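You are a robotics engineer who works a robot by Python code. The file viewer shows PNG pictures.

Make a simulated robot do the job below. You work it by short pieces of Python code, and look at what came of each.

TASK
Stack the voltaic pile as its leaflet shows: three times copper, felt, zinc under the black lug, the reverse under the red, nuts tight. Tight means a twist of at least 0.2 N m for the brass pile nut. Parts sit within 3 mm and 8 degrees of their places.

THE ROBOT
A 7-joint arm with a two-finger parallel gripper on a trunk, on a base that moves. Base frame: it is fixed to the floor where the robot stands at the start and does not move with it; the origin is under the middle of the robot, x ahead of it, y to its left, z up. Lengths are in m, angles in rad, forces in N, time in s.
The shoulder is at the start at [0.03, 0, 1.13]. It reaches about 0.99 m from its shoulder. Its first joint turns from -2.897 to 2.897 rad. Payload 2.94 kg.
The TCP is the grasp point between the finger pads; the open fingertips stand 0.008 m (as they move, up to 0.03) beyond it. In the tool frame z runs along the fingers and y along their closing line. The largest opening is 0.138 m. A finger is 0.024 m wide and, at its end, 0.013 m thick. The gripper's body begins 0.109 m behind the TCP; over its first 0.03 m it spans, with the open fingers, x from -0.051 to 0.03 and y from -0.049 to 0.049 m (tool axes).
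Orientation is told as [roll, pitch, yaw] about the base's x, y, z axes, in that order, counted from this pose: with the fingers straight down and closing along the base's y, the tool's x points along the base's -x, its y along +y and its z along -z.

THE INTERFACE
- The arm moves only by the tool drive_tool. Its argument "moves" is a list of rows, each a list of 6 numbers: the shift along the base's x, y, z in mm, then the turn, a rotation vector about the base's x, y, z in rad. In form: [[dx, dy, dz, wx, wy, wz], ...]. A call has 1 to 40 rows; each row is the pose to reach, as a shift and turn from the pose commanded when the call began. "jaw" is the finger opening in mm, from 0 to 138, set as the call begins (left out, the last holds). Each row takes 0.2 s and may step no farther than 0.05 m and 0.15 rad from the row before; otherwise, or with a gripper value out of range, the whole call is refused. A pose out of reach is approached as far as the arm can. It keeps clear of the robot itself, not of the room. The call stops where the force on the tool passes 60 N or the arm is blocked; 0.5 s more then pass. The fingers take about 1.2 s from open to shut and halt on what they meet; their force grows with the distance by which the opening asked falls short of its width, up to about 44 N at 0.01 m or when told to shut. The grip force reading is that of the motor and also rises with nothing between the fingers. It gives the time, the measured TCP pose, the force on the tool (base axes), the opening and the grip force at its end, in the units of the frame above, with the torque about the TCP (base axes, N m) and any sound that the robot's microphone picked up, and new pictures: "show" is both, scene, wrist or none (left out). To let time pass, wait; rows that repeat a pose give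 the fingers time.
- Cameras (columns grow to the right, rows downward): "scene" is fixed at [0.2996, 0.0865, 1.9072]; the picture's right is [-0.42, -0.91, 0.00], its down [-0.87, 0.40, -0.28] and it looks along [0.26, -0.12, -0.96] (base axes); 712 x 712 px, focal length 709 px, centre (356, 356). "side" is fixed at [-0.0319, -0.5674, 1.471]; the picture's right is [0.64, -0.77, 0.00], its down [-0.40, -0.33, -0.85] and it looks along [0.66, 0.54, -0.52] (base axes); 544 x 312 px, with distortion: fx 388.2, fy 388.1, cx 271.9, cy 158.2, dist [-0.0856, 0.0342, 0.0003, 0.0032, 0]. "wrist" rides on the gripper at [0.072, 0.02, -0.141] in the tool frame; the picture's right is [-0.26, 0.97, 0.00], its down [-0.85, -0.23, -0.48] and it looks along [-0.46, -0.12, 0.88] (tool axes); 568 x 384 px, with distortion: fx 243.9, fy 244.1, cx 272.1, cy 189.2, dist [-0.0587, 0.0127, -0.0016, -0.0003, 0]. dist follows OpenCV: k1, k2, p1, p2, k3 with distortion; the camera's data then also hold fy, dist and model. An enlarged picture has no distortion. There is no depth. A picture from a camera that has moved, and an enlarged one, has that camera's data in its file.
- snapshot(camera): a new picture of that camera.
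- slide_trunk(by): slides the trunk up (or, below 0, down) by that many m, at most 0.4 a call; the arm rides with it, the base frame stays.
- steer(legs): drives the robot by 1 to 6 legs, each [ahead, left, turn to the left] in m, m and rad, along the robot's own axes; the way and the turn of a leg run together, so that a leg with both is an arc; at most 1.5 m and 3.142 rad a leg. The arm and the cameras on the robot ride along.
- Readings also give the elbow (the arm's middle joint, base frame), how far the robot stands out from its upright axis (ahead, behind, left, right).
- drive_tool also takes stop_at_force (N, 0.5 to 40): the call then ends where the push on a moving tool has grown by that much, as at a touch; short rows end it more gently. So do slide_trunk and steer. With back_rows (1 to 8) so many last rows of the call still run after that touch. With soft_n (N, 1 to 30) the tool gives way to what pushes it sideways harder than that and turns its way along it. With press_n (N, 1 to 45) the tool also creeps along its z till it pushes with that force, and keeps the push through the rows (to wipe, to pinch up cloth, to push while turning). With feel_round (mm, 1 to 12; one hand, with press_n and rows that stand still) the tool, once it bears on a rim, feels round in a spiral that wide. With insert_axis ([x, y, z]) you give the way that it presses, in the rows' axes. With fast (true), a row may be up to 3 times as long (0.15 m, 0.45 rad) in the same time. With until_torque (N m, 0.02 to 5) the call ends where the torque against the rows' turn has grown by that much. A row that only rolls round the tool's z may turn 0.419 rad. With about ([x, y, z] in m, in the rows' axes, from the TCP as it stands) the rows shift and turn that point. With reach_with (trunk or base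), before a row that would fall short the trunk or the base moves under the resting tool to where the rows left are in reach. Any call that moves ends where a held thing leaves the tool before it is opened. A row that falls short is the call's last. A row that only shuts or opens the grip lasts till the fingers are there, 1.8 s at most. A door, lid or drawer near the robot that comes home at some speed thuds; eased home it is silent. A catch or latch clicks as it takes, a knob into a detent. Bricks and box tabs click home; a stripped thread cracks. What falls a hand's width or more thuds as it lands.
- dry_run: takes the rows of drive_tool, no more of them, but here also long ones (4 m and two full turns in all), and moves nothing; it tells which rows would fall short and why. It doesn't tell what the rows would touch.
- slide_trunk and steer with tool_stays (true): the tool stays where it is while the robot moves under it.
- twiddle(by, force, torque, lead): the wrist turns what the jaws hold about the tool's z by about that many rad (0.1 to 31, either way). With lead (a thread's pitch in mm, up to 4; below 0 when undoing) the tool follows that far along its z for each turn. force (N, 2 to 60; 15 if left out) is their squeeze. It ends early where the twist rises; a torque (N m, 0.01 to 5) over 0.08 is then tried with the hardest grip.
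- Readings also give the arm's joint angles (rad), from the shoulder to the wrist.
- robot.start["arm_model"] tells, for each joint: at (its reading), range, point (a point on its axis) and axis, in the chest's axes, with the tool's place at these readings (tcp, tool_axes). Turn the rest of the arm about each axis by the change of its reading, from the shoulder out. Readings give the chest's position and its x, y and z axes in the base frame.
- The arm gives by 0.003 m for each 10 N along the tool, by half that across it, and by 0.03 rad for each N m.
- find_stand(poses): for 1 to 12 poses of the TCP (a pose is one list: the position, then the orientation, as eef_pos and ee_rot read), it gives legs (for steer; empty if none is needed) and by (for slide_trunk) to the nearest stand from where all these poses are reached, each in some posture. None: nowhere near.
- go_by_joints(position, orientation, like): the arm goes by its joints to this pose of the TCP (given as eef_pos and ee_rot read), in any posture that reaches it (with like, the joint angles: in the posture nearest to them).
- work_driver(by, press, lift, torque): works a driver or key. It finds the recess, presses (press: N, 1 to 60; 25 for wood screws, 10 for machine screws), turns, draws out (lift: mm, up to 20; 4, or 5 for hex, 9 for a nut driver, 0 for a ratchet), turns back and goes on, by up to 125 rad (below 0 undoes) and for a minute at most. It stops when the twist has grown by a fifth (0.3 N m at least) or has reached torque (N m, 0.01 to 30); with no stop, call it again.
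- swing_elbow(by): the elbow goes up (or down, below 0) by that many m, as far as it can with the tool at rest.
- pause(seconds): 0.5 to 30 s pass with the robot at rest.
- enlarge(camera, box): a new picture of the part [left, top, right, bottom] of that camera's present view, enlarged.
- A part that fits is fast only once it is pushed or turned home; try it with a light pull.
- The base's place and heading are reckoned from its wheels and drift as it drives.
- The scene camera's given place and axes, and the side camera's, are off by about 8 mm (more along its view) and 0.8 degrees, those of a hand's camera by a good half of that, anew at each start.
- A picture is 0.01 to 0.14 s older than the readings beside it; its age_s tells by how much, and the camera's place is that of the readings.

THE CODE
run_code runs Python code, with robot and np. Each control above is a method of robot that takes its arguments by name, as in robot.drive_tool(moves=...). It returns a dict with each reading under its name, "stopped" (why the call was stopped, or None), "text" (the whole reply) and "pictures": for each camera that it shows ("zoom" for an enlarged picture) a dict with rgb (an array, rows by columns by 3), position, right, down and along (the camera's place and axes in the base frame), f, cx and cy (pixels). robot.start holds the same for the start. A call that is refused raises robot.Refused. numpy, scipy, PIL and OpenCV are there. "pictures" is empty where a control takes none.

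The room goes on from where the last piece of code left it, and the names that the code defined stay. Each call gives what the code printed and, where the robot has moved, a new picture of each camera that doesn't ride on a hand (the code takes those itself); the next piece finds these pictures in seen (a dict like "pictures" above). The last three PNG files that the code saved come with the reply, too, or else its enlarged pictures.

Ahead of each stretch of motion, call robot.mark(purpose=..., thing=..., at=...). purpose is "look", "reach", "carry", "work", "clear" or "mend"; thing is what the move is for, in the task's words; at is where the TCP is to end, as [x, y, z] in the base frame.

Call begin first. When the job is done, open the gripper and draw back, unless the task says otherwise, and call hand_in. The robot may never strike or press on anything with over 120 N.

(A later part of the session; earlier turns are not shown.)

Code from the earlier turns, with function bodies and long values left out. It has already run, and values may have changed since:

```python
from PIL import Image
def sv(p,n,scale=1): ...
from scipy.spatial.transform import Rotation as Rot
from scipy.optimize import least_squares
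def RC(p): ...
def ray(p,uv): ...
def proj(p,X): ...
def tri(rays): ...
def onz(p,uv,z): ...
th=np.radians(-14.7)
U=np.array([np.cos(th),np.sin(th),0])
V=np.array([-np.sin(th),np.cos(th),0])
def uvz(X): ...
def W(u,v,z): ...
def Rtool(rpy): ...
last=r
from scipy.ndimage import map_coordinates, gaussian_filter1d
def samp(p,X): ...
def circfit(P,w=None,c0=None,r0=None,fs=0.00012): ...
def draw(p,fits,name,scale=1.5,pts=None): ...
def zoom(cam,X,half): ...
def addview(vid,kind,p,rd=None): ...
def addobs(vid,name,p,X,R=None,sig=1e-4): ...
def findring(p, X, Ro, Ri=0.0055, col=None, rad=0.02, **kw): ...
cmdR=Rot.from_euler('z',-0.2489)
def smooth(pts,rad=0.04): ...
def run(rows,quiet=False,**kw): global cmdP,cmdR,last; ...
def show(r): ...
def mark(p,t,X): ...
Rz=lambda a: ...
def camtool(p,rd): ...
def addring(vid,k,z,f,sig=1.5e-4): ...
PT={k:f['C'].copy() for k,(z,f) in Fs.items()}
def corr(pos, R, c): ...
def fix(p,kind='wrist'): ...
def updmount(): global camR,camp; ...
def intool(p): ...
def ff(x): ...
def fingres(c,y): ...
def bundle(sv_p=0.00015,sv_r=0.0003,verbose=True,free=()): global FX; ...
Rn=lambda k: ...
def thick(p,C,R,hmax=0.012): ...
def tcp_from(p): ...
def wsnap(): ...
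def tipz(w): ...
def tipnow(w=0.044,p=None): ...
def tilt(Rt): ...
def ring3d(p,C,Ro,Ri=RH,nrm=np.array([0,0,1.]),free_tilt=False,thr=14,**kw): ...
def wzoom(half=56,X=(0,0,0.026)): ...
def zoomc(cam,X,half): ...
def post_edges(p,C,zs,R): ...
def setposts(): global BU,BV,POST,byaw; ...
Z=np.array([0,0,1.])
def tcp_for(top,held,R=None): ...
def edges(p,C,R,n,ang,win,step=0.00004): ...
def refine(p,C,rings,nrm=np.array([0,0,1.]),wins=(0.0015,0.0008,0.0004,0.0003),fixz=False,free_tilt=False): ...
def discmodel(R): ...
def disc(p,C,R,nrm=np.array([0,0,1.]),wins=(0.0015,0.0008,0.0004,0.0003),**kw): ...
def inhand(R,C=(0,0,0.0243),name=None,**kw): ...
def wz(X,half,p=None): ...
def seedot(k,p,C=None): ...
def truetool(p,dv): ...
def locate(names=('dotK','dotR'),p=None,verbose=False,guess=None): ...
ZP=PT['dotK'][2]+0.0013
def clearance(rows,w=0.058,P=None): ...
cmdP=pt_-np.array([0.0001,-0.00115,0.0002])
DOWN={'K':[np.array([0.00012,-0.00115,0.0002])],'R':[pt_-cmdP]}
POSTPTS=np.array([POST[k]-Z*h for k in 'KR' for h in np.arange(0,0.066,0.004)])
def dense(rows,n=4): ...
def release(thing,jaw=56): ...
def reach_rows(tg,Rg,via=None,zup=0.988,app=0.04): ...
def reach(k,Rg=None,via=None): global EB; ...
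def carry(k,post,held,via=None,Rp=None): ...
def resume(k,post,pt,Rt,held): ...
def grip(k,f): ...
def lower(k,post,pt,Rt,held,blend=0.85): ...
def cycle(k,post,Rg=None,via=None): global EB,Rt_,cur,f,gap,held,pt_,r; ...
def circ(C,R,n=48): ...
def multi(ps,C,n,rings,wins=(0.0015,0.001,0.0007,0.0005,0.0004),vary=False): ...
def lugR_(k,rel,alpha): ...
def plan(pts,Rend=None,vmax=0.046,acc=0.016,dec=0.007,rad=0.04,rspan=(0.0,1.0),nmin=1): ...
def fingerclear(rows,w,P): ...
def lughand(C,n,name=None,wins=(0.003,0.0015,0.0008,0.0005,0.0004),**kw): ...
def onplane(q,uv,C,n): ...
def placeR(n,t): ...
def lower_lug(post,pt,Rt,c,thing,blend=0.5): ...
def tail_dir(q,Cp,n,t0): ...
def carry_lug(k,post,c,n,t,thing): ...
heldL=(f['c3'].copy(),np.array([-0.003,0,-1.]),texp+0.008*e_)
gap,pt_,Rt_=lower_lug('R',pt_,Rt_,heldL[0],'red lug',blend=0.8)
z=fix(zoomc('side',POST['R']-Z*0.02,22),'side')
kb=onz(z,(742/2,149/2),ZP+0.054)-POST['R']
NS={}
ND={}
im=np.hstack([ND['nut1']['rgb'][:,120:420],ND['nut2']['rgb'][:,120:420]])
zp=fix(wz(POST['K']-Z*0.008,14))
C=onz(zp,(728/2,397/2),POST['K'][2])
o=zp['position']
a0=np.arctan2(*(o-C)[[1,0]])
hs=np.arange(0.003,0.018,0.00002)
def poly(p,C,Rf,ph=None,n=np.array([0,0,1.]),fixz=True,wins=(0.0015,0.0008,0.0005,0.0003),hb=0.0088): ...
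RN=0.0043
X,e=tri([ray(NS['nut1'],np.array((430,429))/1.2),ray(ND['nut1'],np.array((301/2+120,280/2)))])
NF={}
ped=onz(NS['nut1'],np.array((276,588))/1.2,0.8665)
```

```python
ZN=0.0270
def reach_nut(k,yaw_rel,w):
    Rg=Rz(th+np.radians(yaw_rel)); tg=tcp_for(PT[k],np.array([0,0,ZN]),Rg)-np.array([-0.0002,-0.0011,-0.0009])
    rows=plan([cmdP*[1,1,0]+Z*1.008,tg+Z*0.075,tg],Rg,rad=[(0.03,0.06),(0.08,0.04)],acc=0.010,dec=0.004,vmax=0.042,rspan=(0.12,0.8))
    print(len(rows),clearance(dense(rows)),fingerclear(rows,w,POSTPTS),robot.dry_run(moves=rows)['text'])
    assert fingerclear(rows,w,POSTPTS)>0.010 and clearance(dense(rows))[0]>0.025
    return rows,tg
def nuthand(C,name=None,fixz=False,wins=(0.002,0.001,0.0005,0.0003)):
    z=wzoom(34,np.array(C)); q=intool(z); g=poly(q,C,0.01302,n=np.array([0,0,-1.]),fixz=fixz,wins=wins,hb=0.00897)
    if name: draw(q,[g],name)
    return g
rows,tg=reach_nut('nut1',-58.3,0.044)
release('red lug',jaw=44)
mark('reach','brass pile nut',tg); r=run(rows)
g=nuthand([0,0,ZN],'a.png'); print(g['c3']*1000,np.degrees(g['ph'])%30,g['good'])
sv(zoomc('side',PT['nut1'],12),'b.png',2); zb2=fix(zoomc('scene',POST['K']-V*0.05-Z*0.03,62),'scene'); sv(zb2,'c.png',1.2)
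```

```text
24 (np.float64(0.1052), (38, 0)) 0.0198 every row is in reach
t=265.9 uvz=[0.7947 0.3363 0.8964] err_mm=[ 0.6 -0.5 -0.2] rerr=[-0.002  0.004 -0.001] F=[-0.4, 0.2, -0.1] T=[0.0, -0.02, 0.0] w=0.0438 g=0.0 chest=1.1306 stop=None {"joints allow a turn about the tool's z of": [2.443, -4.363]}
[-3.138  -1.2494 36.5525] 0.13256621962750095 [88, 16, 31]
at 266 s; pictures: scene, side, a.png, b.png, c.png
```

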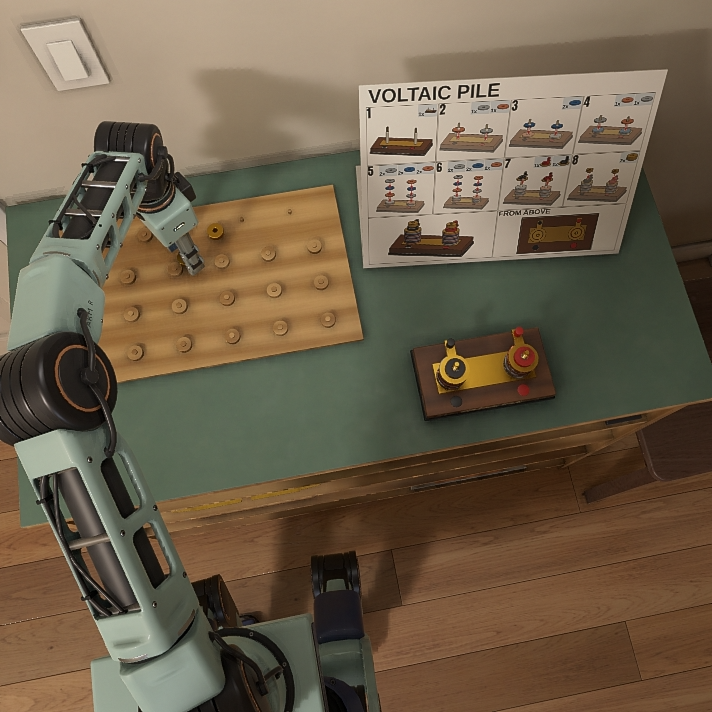

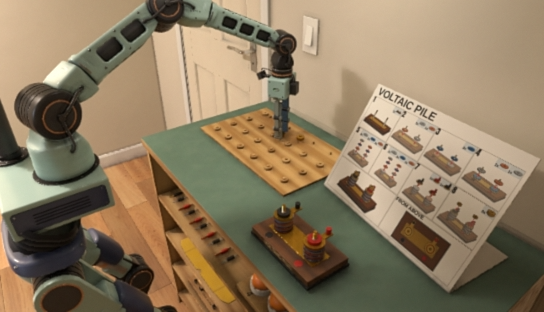

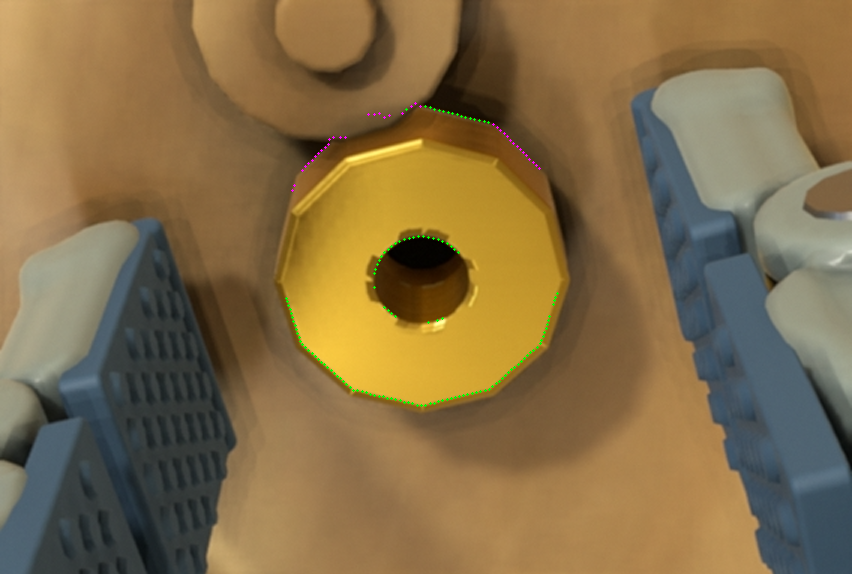

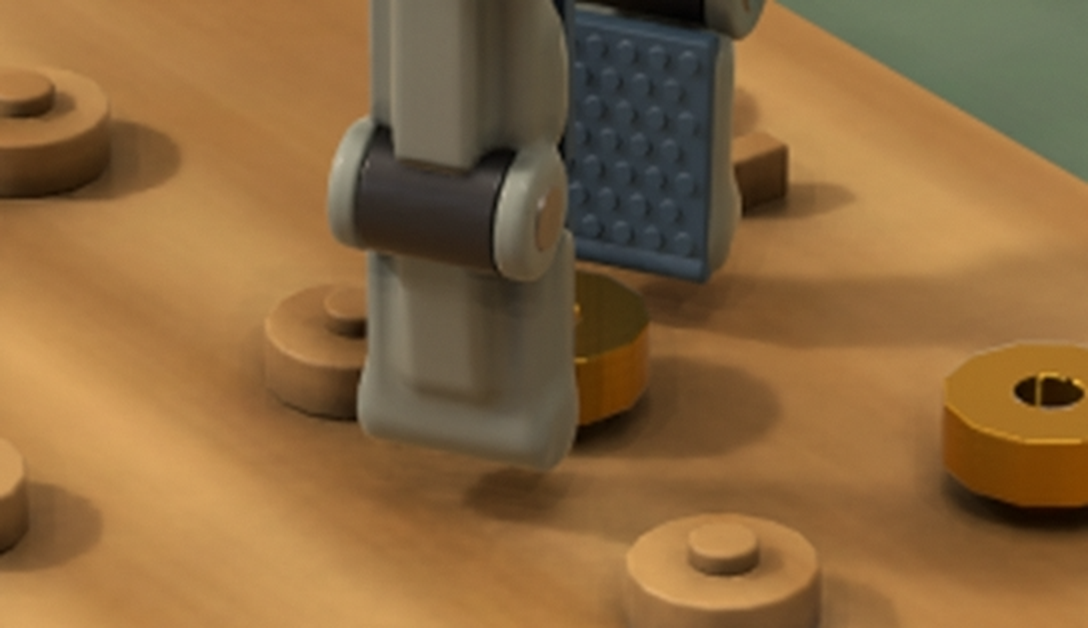

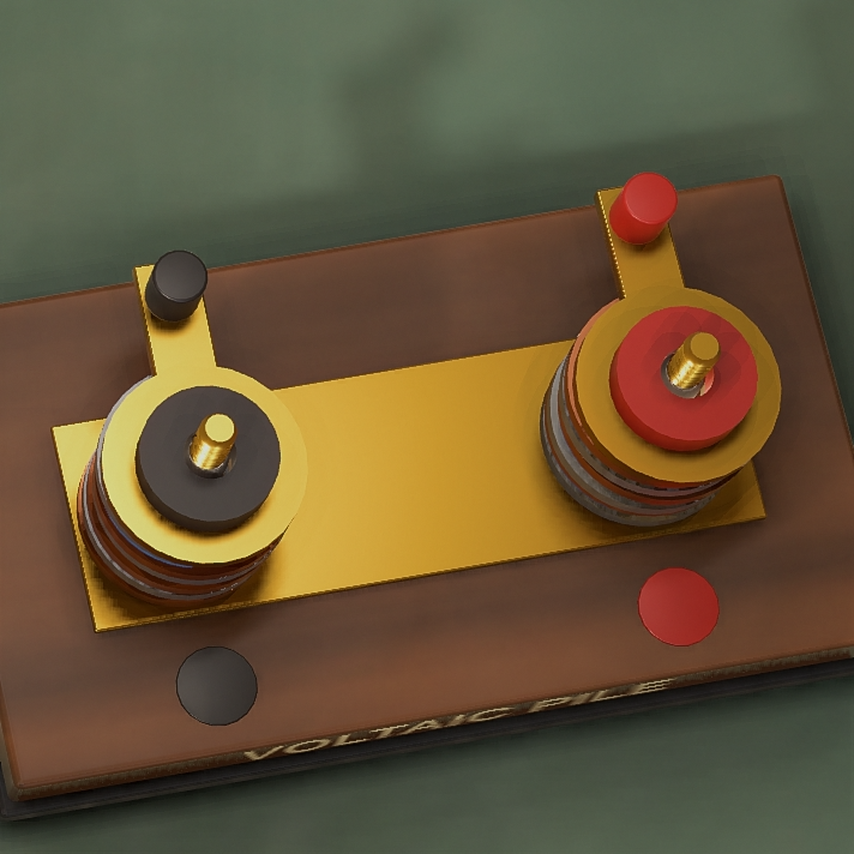

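```python
def nuthand(C,name=None,free=False):
    C=np.array(C,float); z=wzoom(34,C); q=intool(z); n=np.array([0,0,-1.]); o=q['position']
    e1=np.cross([0,1.,0],n); e2=np.cross(n,e1); a0=np.arctan2((o-C)@e2,(o-C)@e1)
    f=refine(q,C,[(0.00432,0,'all',1)],n,wins=(0.0015,0.0008,0.0005),fixz=True); C=f['c3']; Rf=0.0125; ph=None
    rad=lambda a,ph,Rf:Rf/np.cos((a-ph+np.pi/12)%(np.pi/6)-np.pi/12)
    for win in (0.0007,0.0005):
        P=edges(q,C,Rf*1.012,n,np.linspace(0,2*np.pi,180,endpoint=False),win)[0]
        def res(x):
            X=P-C-[x[0],x[1],0]; return np.r_[(np.linalg.norm(X,axis=1)-rad(np.arctan2(X@e2,X@e1),x[2],Rf+x[3]))/0.00007,x[:2]/0.0002]
        s=min((least_squares(res,[0,0,p0,0],loss='cauchy',x_scale=[1e-3,1e-3,.1,1e-3]) for p0 in np.radians([0,10,20])),key=lambda s:s.cost)
        C=C+[s.x[0],s.x[1],0]; ph=s.x[2]; Rf+=s.x[3]
    g=dict(c3=C,hole=f['c3'],ph=np.degrees(ph)%30,Rf=Rf,Po=P,ino=np.abs(s.fun[:-2])<2,Pi=f['Po'],ini=f['ino'])
    if name: draw(q,[g],name)
    print('nut',C*1000,'hole',f['c3']*1000,f['good'],'ph',round(g['ph'],1),'Rf',round(Rf*1000,2),g['ino'].sum())
    return g
pt_,Rt=tcp_from(wsnap()); zt=((pt_[2]+last['eef_pos'][2]+cmdP[2]-0.0003)/3-PT['nut1'][2]); print(zt)
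g=nuthand([0.0005,-0.0003,zt],'a.png')
d=Rt@np.array([g['c3'][0],(g['c3'][1]+0.00013)*0.5,0.0])*1000; print(d)
mark('reach','brass pile nut',cmdP+d/1000)
r=run([[*map(float,d),0,0,0]]*4,jaw=19)
g=nuthand([0.0,-0.0001,zt],'b.png')
```

```text
0.027834269451468496
nut [ 0.442  -0.3493 27.8343] hole [ 0.3986 -0.3065 27.8343] [120] ph 0.2 Rf 12.39 142
[-0.2337  0.3908 -0.    ]
t=267.3 uvz=[0.7946 0.3377 0.8951] err_mm=[ 1.1  0.5 -1.5] rerr=[-0.002  0.004 -0.001] F=[-0.3, -0.1, 0.2] T=[0.02, 0.0, -0.02] w=0.026 g=27.6 chest=1.1306 stop=None {'mean force': [0.27, -0.19, 0.12], "joints allow a turn about the tool's z of": [2.443, -4.363]}
nut [-0.8479 -0.2809 27.8343] hole [-0.8673 -0.2772 27.8343] [120] ph 29.1 Rf 12.41 100
at 267 s; pictures: scene, side, a.png, b.png
```

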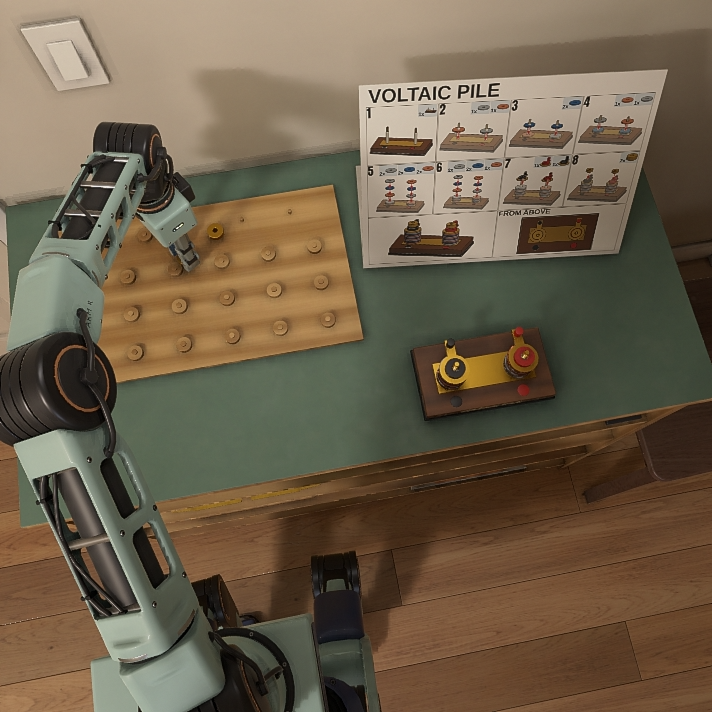

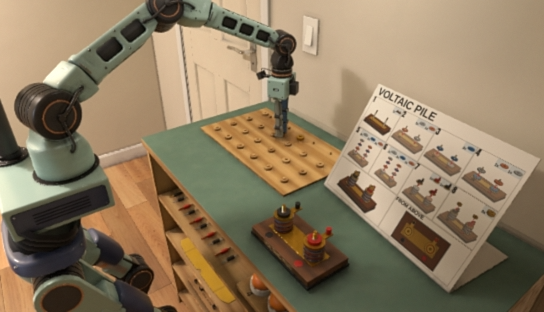

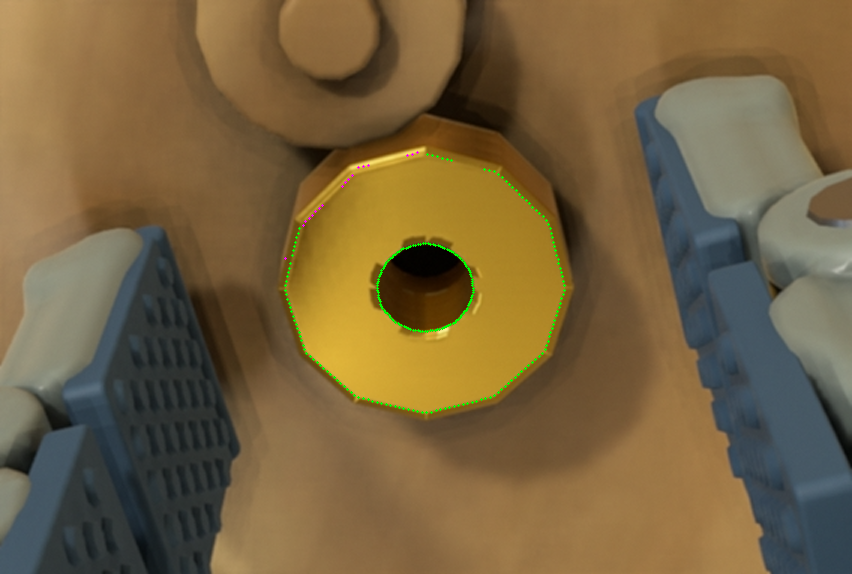

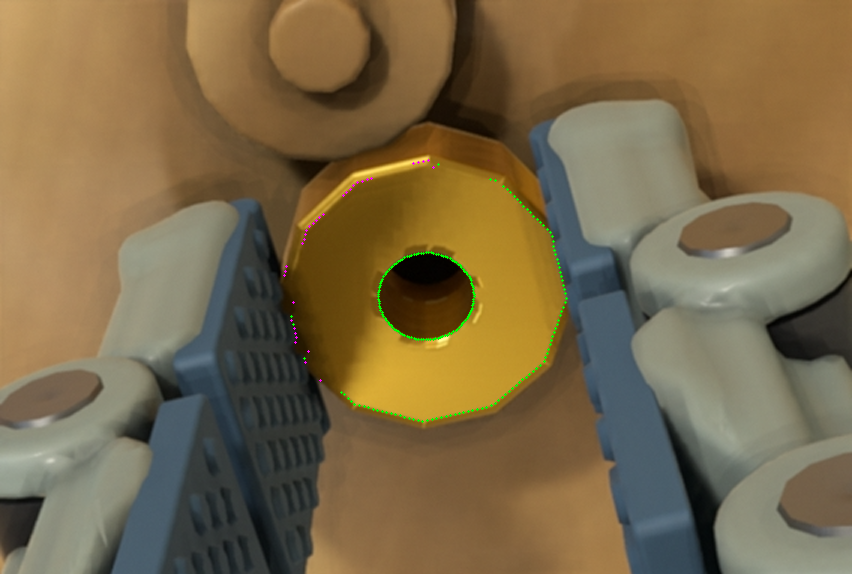

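```python
g=nuthand([-0.0006,-0.0002,0.0273]); heldN=g['c3'].copy()
def carry_nut(post,c,yaw_rel):
    Rp=Rz(th+np.radians(yaw_rel)); tg=tcp_for(POST[post]+Z*0.0175,c,Rp)-np.mean(DOWN[post][-4:],0)
    rows=plan([cmdP+Z*0.11,tg+Z*0.03,tg],Rp,rad=[(0.085,0.10),(0.07,0.024)],acc=0.008,dec=0.006,vmax=0.042,rspan=(0.04,0.97))
    print(len(rows),clearance(dense(rows),w=0.03),robot.dry_run(moves=rows)['text'],np.degrees(rows[-1][5]))
    assert clearance(dense(rows),w=0.03)[0]>0.03
    mark('carry','brass pile nut',tg); return run(rows)
r=carry_nut('K',heldN,95)
print(r['joint angles'])
pt_,Rt_=locate(verbose=True); g=nuthand(heldN,'a.png')
print('nut-post',uvz(pt_+Rt_@g['c3']-POST['K'])*1000,'tcp-cmd',(pt_-cmdP)*1000,tilt(Rt_))
z=fix(zoomc('side',POST['K'],14),'side'); c=pt_+Rt_@g['c3']; draw(z,[],'b.png',2,pts=np.vstack([circ(c,0.0132),circ(c-Z*0.009,0.0132),circ(POST['K'],0.003,12)])); sv(wsnap(),'c.png',2)
```

```text
nut [-0.2297 -0.3324 27.3   ] hole [-0.6486 -0.2149 27.3   ] [120] ph 29.5 Rf 12.71 107
28 (np.float64(0.1268), (59, 0)) every row is in reach 153.3
t=273.4 uvz=[ 0.5195 -0.04    0.9825] err_mm=[-0.7 -0.1 -2.1] rerr=[ 0.001  0.003 -0.   ] F=[-0.5, -0.6, -0.2] T=[0.03, -0.01, -0.07] w=0.026 g=27.9 chest=1.1306 stop=None {"joints allow a turn about the tool's z of": [6.283, -1.396]}
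[0.658, 0.531, -0.182, 1.649, 0.108, 0.972, -2.529]
   dotK [74] True
   dotR [116] True
   dv [-0.3877 -0.344  -0.4144 -0.582   0.9757 -0.829 ] res [-0.5  0.1  0.3 -0.1]
nut [-0.5987 -0.2197 27.3   ] hole [-0.6358 -0.2016 27.3   ] [77] ph 29.2 Rf 12.38 165
nut-post [ 0.2539 -0.7913 17.0436] tcp-cmd [-0.3126 -2.3501 -0.456 ] [-0.0002  0.0011 -0.0002]
at 273 s; pictures: scene, side, a.png, b.png, c.png
```

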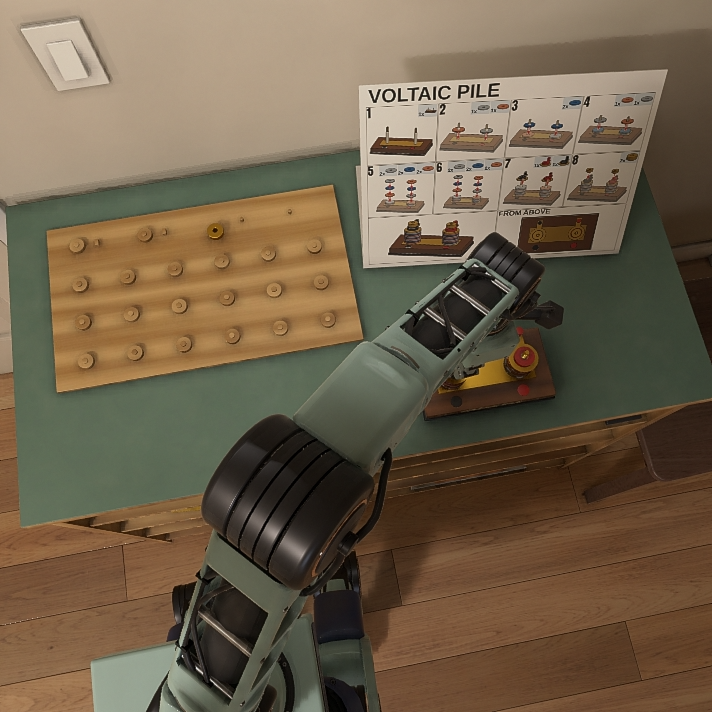

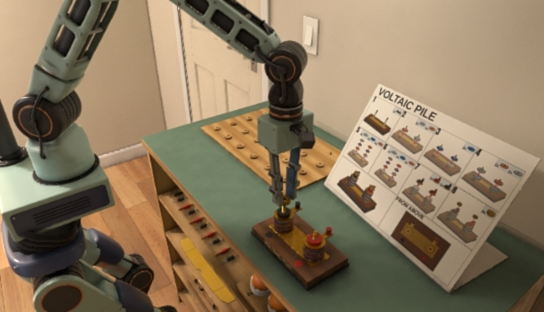

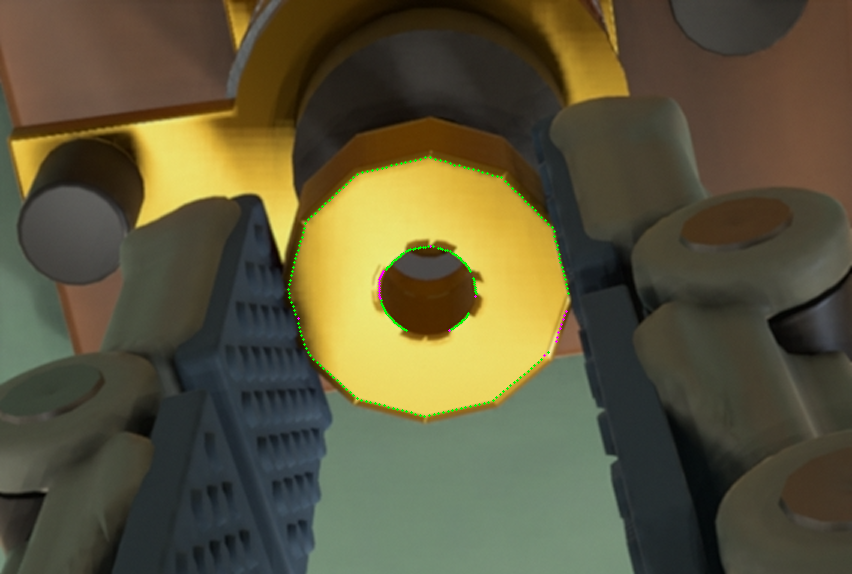

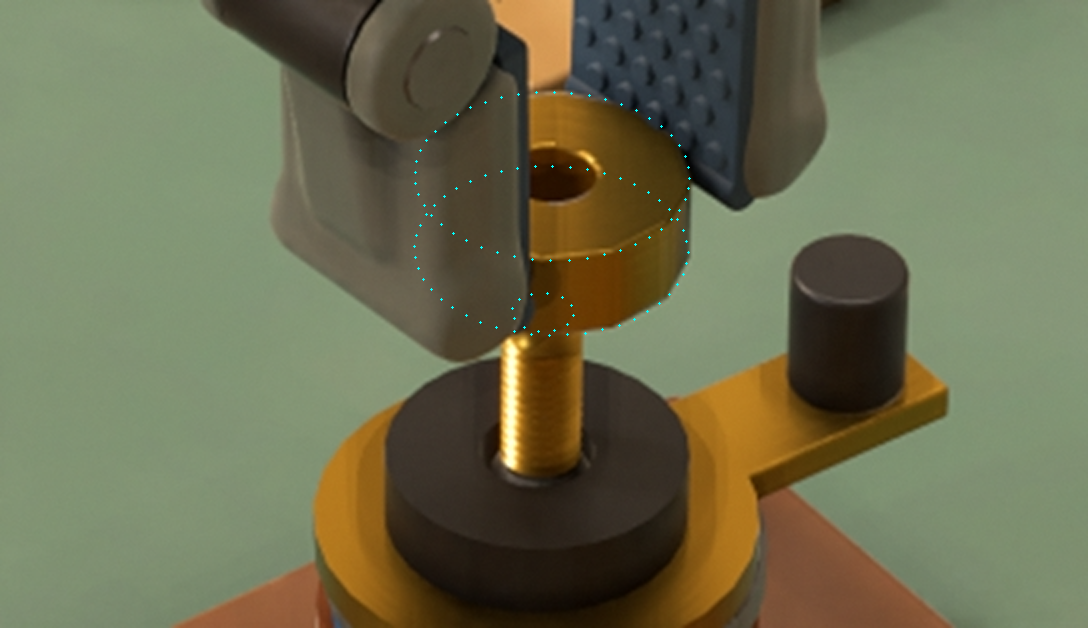

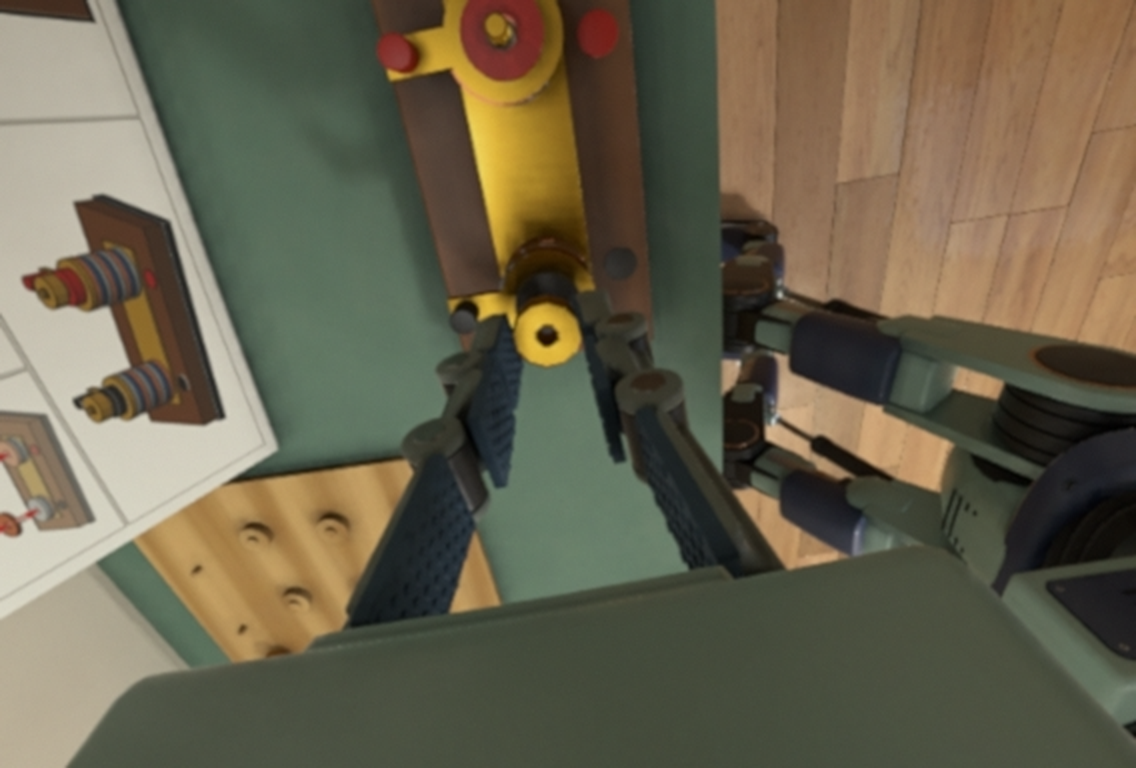

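```python
heldN=np.array([-0.00062,-0.0002,0.0273])
def seat_nut(post,pt,Rt,c,blend=0.65):
    now=pt+Rt@c; e_now=pt-cmdP; e_exp=blend*np.mean(DOWN[post][-4:],0)+(1-blend)*e_now
    d=POST[post]-(now-e_now+e_exp); dx,dy=map(float,d[:2]*1000); h=(now[2]-0.013-POST[post][2])*1000
    zs=[-1.2,-h+1.2,-h]+list(-h-np.arange(0.8,5.7,0.8))
    rows=[[dx,dy,float(zz),0,0,0] for zz in zs]; print('corr',round(dx,2),round(dy,2),np.round(zs,1))
    mark('carry','brass pile nut',cmdP+d*[1,1,0]-Z*(h+2)/1000)
    P0=cmdP.copy(); r=run(rows,stop_at_force=3)
    pt2,Rt2=locate(); 
    if r['stopped'] is not None: globals()['cmdP']=np.r_[P0[:2]+d[:2],pt2[2]]
    g=nuthand(c,'a.png'); print('nut-post uvz',uvz(pt2+Rt2@g['hole']-POST[post])*1000,'tcp-cmd',(pt2-cmdP)*1000,tilt(Rt2))
    return pt2,Rt2
pt_,Rt_=seat_nut('K',pt_,Rt_,heldN)
z=fix(zoomc('side',POST['K'],14),'side'); sv(z,'b.png',2)
```

```text
corr 0.05 0.02 [-1.2 -2.8 -4.  -4.8 -5.6 -6.4 -7.2 -8.  -8.8 -9.6]
t=275.6 uvz=[ 0.5202 -0.0396  0.9741] err_mm=[-0.1  0.1 -0.9] rerr=[ 0.001  0.003 -0.   ] F=[0.1, 0.7, -0.5] T=[0.01, 0.03, 0.0] w=0.026 g=27.7 chest=1.1306 stop=None {"joints allow a turn about the tool's z of": [6.283, -1.396]}
nut [-0.5908 -0.215  27.3   ] hole [-0.5963 -0.2022 27.3   ] [76] ph 29.2 Rf 12.38 165
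nut-post uvz [ 0.1415 -0.5825  8.2694] tcp-cmd [-0.388  -2.1313  0.4136] [-0.0006  0.0016  0.0004]
at 276 s; pictures: scene, side, a.png, b.png
```

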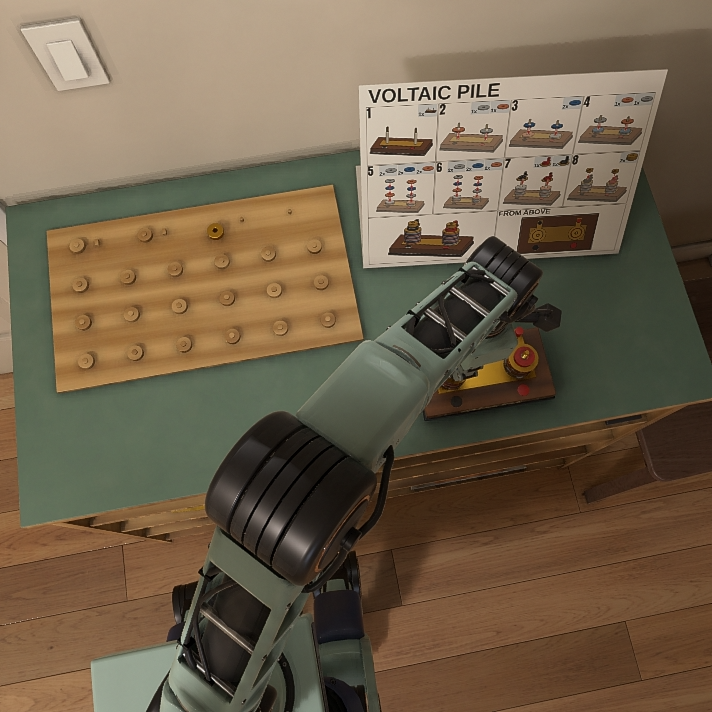

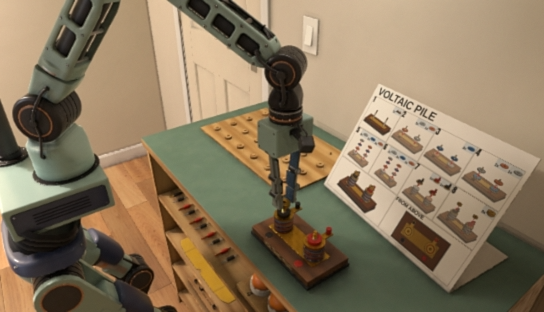

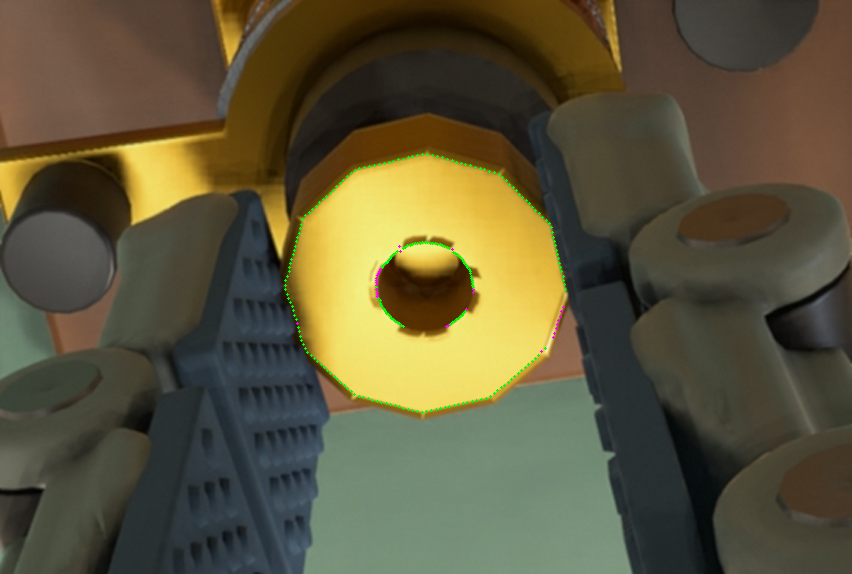

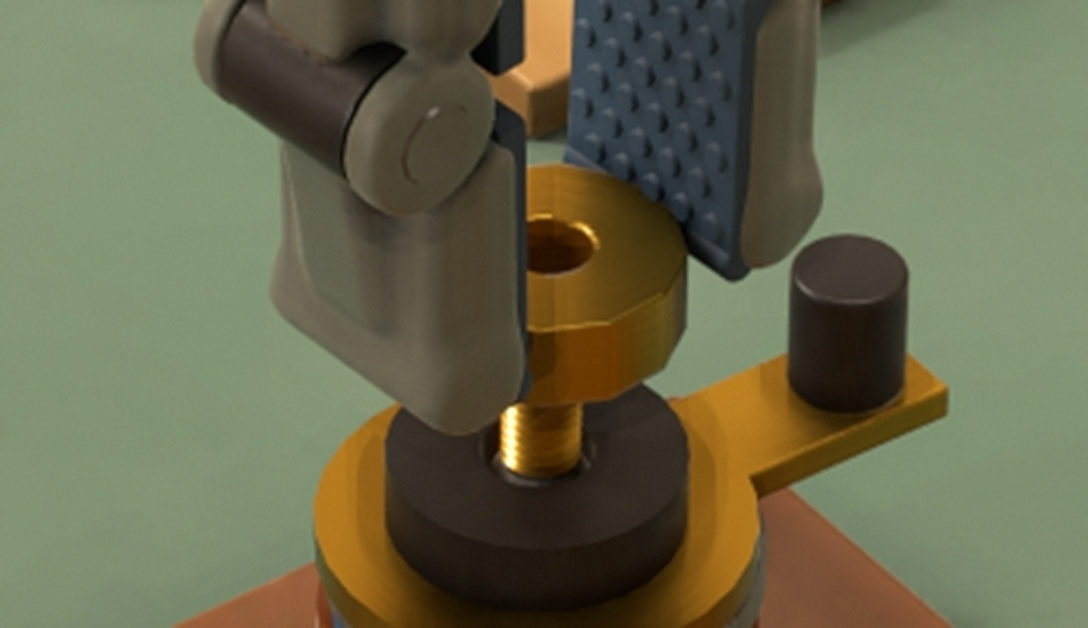

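```python
d=(POST['K']-(pt_+Rt_@heldN))*[1,1,0]*0.6; dx,dy=map(float,d[:2]*1000)
rows=[[dx,dy,float(-zz),0,0,0] for zz in np.arange(0.8,12.1,0.8)]
mark('carry','brass pile nut',cmdP+d-Z*0.003)
P0=cmdP.copy(); r=run(rows,stop_at_force=3)
pt_,Rt_=locate()
if r['stopped'] is not None: cmdP=np.r_[P0[:2]+d[:2],pt_[2]]
g=nuthand(heldN,'a.png'); print('nut-post uvz',uvz(pt_+Rt_@g['hole']-POST['K'])*1000,'tcp-cmd',(pt_-cmdP)*1000,tilt(Rt_))
z=fix(zoomc('side',POST['K'],14),'side'); sv(z,'b.png',2)
```

```text
t=277.8 uvz=[ 0.5202 -0.0401  0.9682] err_mm=[0. 0. 0.] rerr=[ 0.001  0.003 -0.   ] F=[-0.8, 0.9, -0.8] T=[0.02, 0.01, -0.01] w=0.0252 g=25.3 chest=1.1306 stop=stopped in row 9: the force on the tool changed by as much as was asked; the commanded pose now lies on the row's line, as far along as the tool got {"joints allow a turn about the tool's z of": [6.283, -1.396], 'stopped in row 9': "the force on the tool changed by as much as was asked; the commanded pose now lies on the row's line, as far along as the tool got"}
nut [-0.9381 -0.2173 27.3   ] hole [-1.3995 -0.7827 27.3   ] [44] ph 23.9 Rf 12.39 144
nut-post uvz [0.2755 0.6112 1.8143] tcp-cmd [-0.7364 -2.0352  0.    ] [-0.0012 -0.001   0.0017]
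at 278 s; pictures: scene, side, a.png, b.png
```

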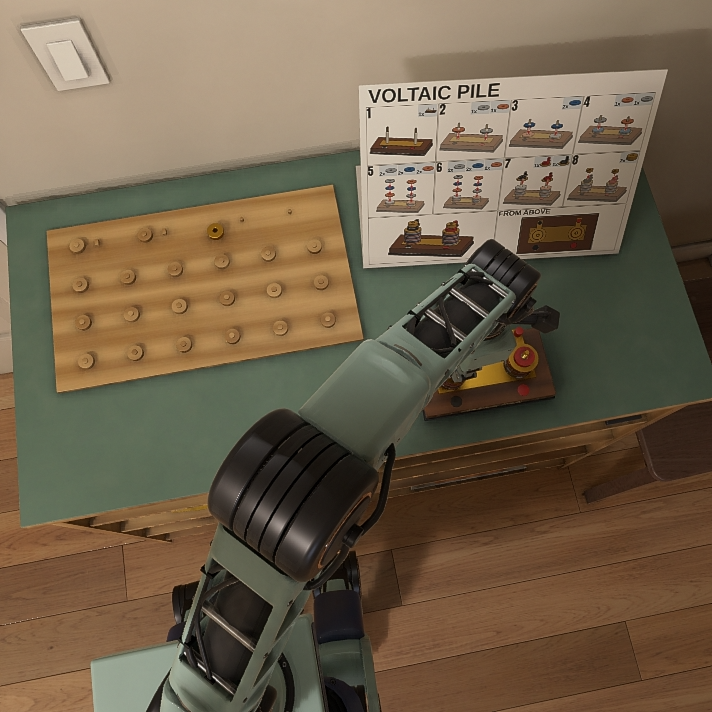

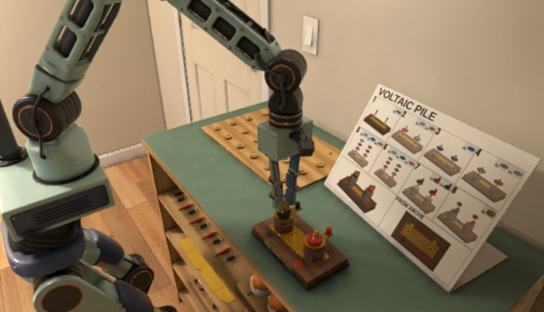

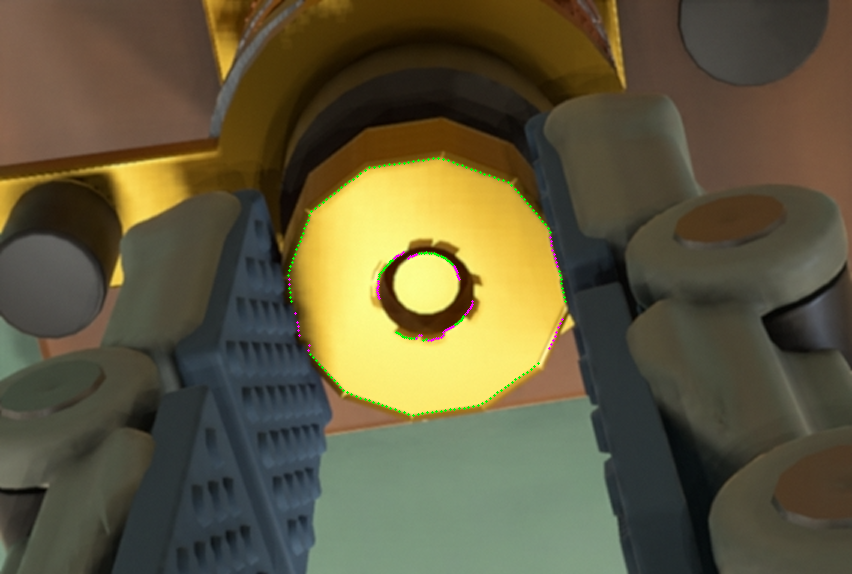

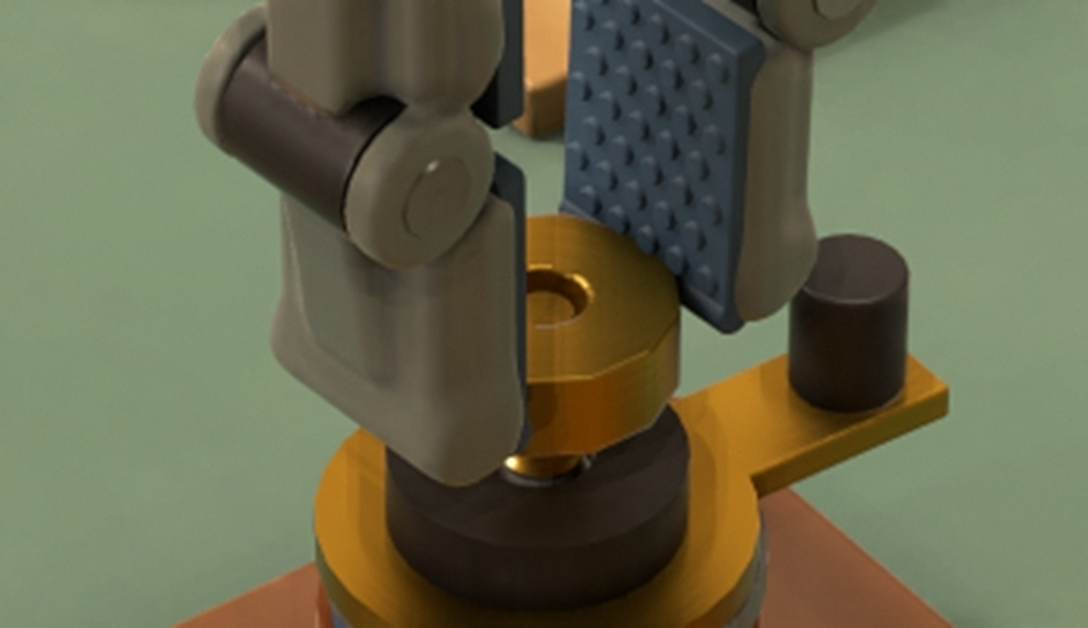

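```python
off=(POST['K']-pt_); print('post in tool',Rt_.T@off*1000)
ab=off*[1,1,0]
N=17; A=5.1
rows=[[0,0,-1.25*a/(2*np.pi),0,0,-a] for a in [0.1,0.3]+list(np.linspace(0.6,A-0.3,15))+[A-0.1,A]]
rows=[[float(x) for x in r_] for r_ in rows]
print(robot.dry_run(moves=rows)['text'])
def run_about(rows,ab,**kw):
    global cmdP,cmdR,last
    r=robot.drive_tool(moves=rows,about=[float(x) for x in ab],**kw); last=r
    if r['stopped'] is None: w=Rot.from_rotvec(rows[-1][3:]); dz=rows[-1][2]/1000
    else:
        a=(Rot.from_euler('xyz',r['ee_rot'])*cmdR.inv()).as_rotvec()[2]; a=a-2*np.pi if a>0.3 else a; w=Rz(a); dz=1.25e-3*a/(2*np.pi)
    cmdP=cmdP+ab-w.apply(ab)+Z*dz; cmdR=w*cmdR; show(r); return r
mark('work','brass pile nut',cmdP-Z*0.001)
r=run_about(rows,ab,until_torque=0.15)
print(r['text'])
pt_,Rt_=locate(verbose=True); g=nuthand(heldN,'a.png'); print('nut-post uvz',uvz(pt_+Rt_@g['c3']-POST['K'])*1000,'tcp-cmd',(pt_-cmdP)*1000,tilt(Rt_))
z=fix(zoomc('side',POST['K'],14),'side'); sv(z,'b.png',2)
```

```text
post in tool [-0.8171 -0.4519 29.1145]
every row is in reach
t=282.0 uvz=[ 0.5216 -0.0403  0.9667] err_mm=[ 0.1 -1.1 -1.2] rerr=[ 0.002  0.003 -0.004] F=[-1.8, 2.3, -0.7] T=[-0.01, 0.04, 0.03] w=0.0252 g=25.6 chest=1.1317 stop=None {"joints allow a turn about the tool's z of": [1.047, -6.283]}
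t: 282.0
eef_pos: [0.4943, -0.1713, 0.9667]
ee_rot: [0.0, -0.004, 2.581]
wrist_force: [-1.8, 2.3, -0.7]
torque: [-0.01, 0.04, 0.03]
width: 0.0252
grip_force: 25.6
joint angles: [0.014, 0.953, -1.239, 1.66, 0.944, 1.253, 1.991]
elbow: [0.5141, 0.1667, 1.3312]
joints allow a turn about the tool's z of: [1.047, -6.283]
trunk travel left (down, up): [-0.351, 0.103]
robot x, y, heading: [0.2045, 0.2832, -0.25]
stands out: [0.48, 0.283, 0.283, 0.432]
chest position: [0.2035, 0.2844, 1.1317]
chest axes: [[0.9692, -0.2463, 0.0003], [0.2463, 0.9692, -0.0001], [-0.0002, 0.0002, 1.0]]
   dotK [10] False
   dotR [80] True
   dv [-0.4424 -3.6331  0.0193 -0.519   0.3361  0.3197] res [-0.1 -0.1]
nut [-1.1537 -0.0745 27.3   ] hole [-1.0006 -0.1644 27.3   ] [111] ph 24.0 Rf 12.77 120
nut-post uvz [ 0.2701 -1.0326 -0.8163] tcp-cmd [-0.1105 -3.0749 -1.6235] [ 0.0046  0.0037 -0.0014]
at 282 s; pictures: scene, side, a.png, b.png
```

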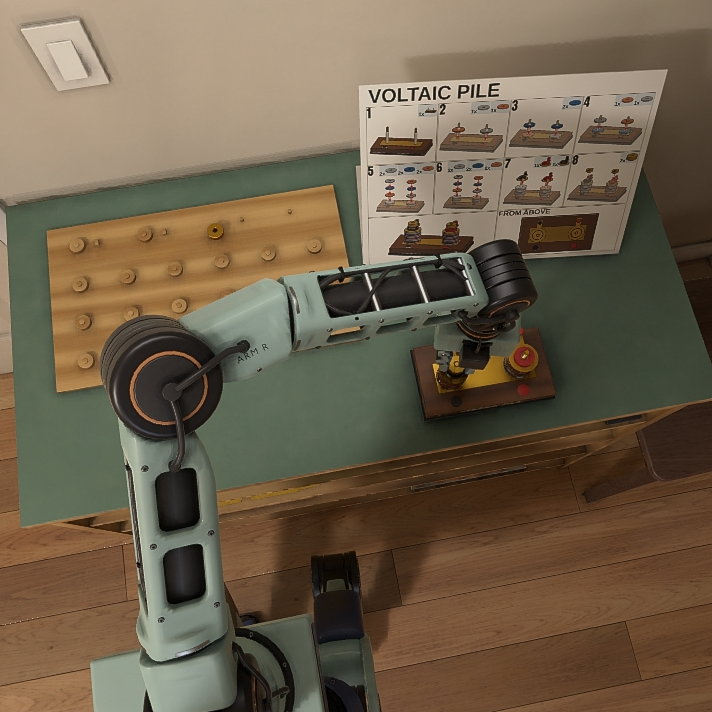

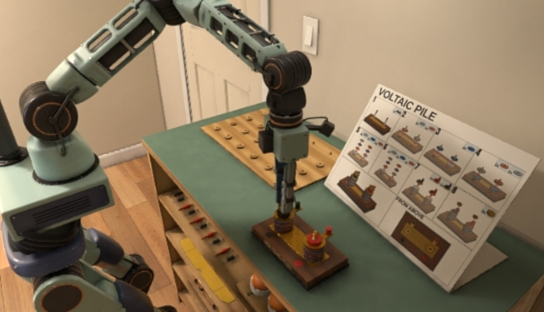

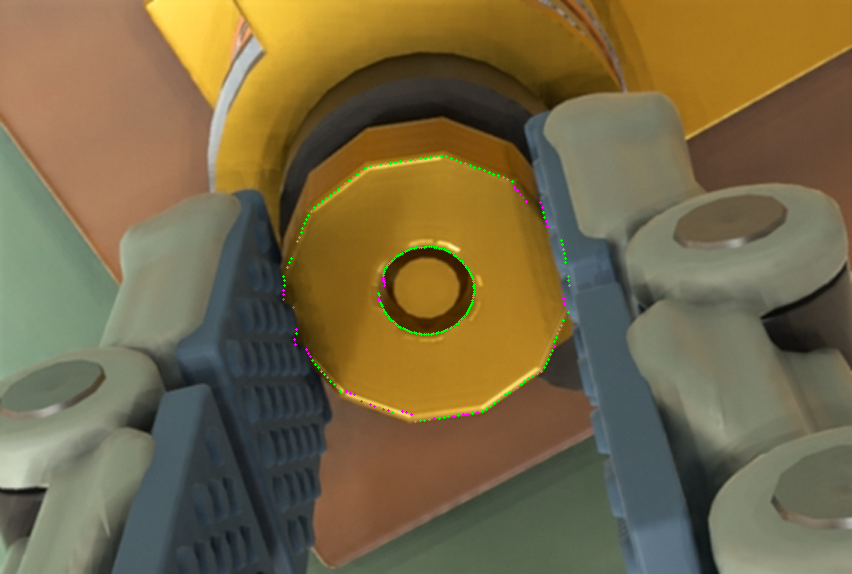

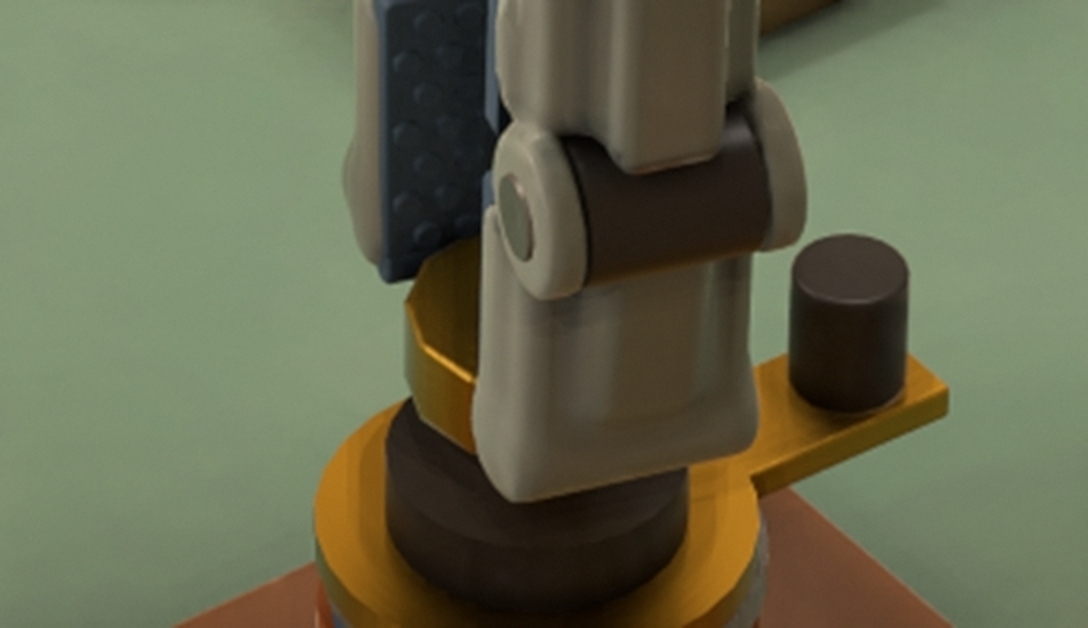

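```python
E0=0.0004*U-0.0015*V
yaw_now=95-np.degrees(5.1); back=np.radians(45-yaw_now)
dxy=(POST['K']-E0-cmdP)*1000; print(dxy[:2],back)
mark('work','brass pile nut',np.r_[(POST['K']-E0)[:2],cmdP[2]])
r=run([[0,0,0,0,0,0]],jaw=34,quiet=True)
an=[0.15,0.5]+list(np.linspace(0.9,back-0.5,8))+[back-0.15,back]
r=run([[float(dxy[0]),float(dxy[1]),0,0,0,float(a)] for a in an])
print(r['joint angles'])
pt_,Rt_=locate(verbose=True); print('post in tool',Rt_.T@(POST['K']-pt_)*1000,'tcp-cmd',(pt_-cmdP)*1000,tilt(Rt_))
g=nuthand([-0.0005,-0.0002,0.0273],'a.png')
z=fix(zoomc('side',POST['K'],14),'side'); sv(z,'b.png',2)
```

```text
[-1.1563  0.345 ] 4.227335374002835
t=285.7 uvz=[ 0.5186 -0.0403  0.9678] err_mm=[-1.7 -0.8 -0.1] rerr=[-0.002 -0.001  0.002] F=[0.4, 0.5, 0.7] T=[0.01, -0.02, 0.02] w=0.0344 g=0.1 chest=1.1303 stop=None {"joints allow a turn about the tool's z of": [5.411, -2.269]}
[0.527, 0.567, -0.36, 1.67, 0.236, 0.944, -1.756]
   dotK [94] True
   dotR [107] True
   dv [-0.9113 -0.8057  0.1221 -0.3433  0.4003  0.1504] res [-0.2 -0.1  0.1  0. ]
post in tool [-0.5734 -0.0662 27.9844] tcp-cmd [-0.6103 -1.7164 -0.117 ] [-0.0025 -0.0032  0.0051]
nut [-0.4961  0.045  27.3   ] hole [-0.5913  0.0578 27.3   ] [120] ph 20.5 Rf 12.43 127
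at 286 s; pictures: scene, side, a.png, b.png
```

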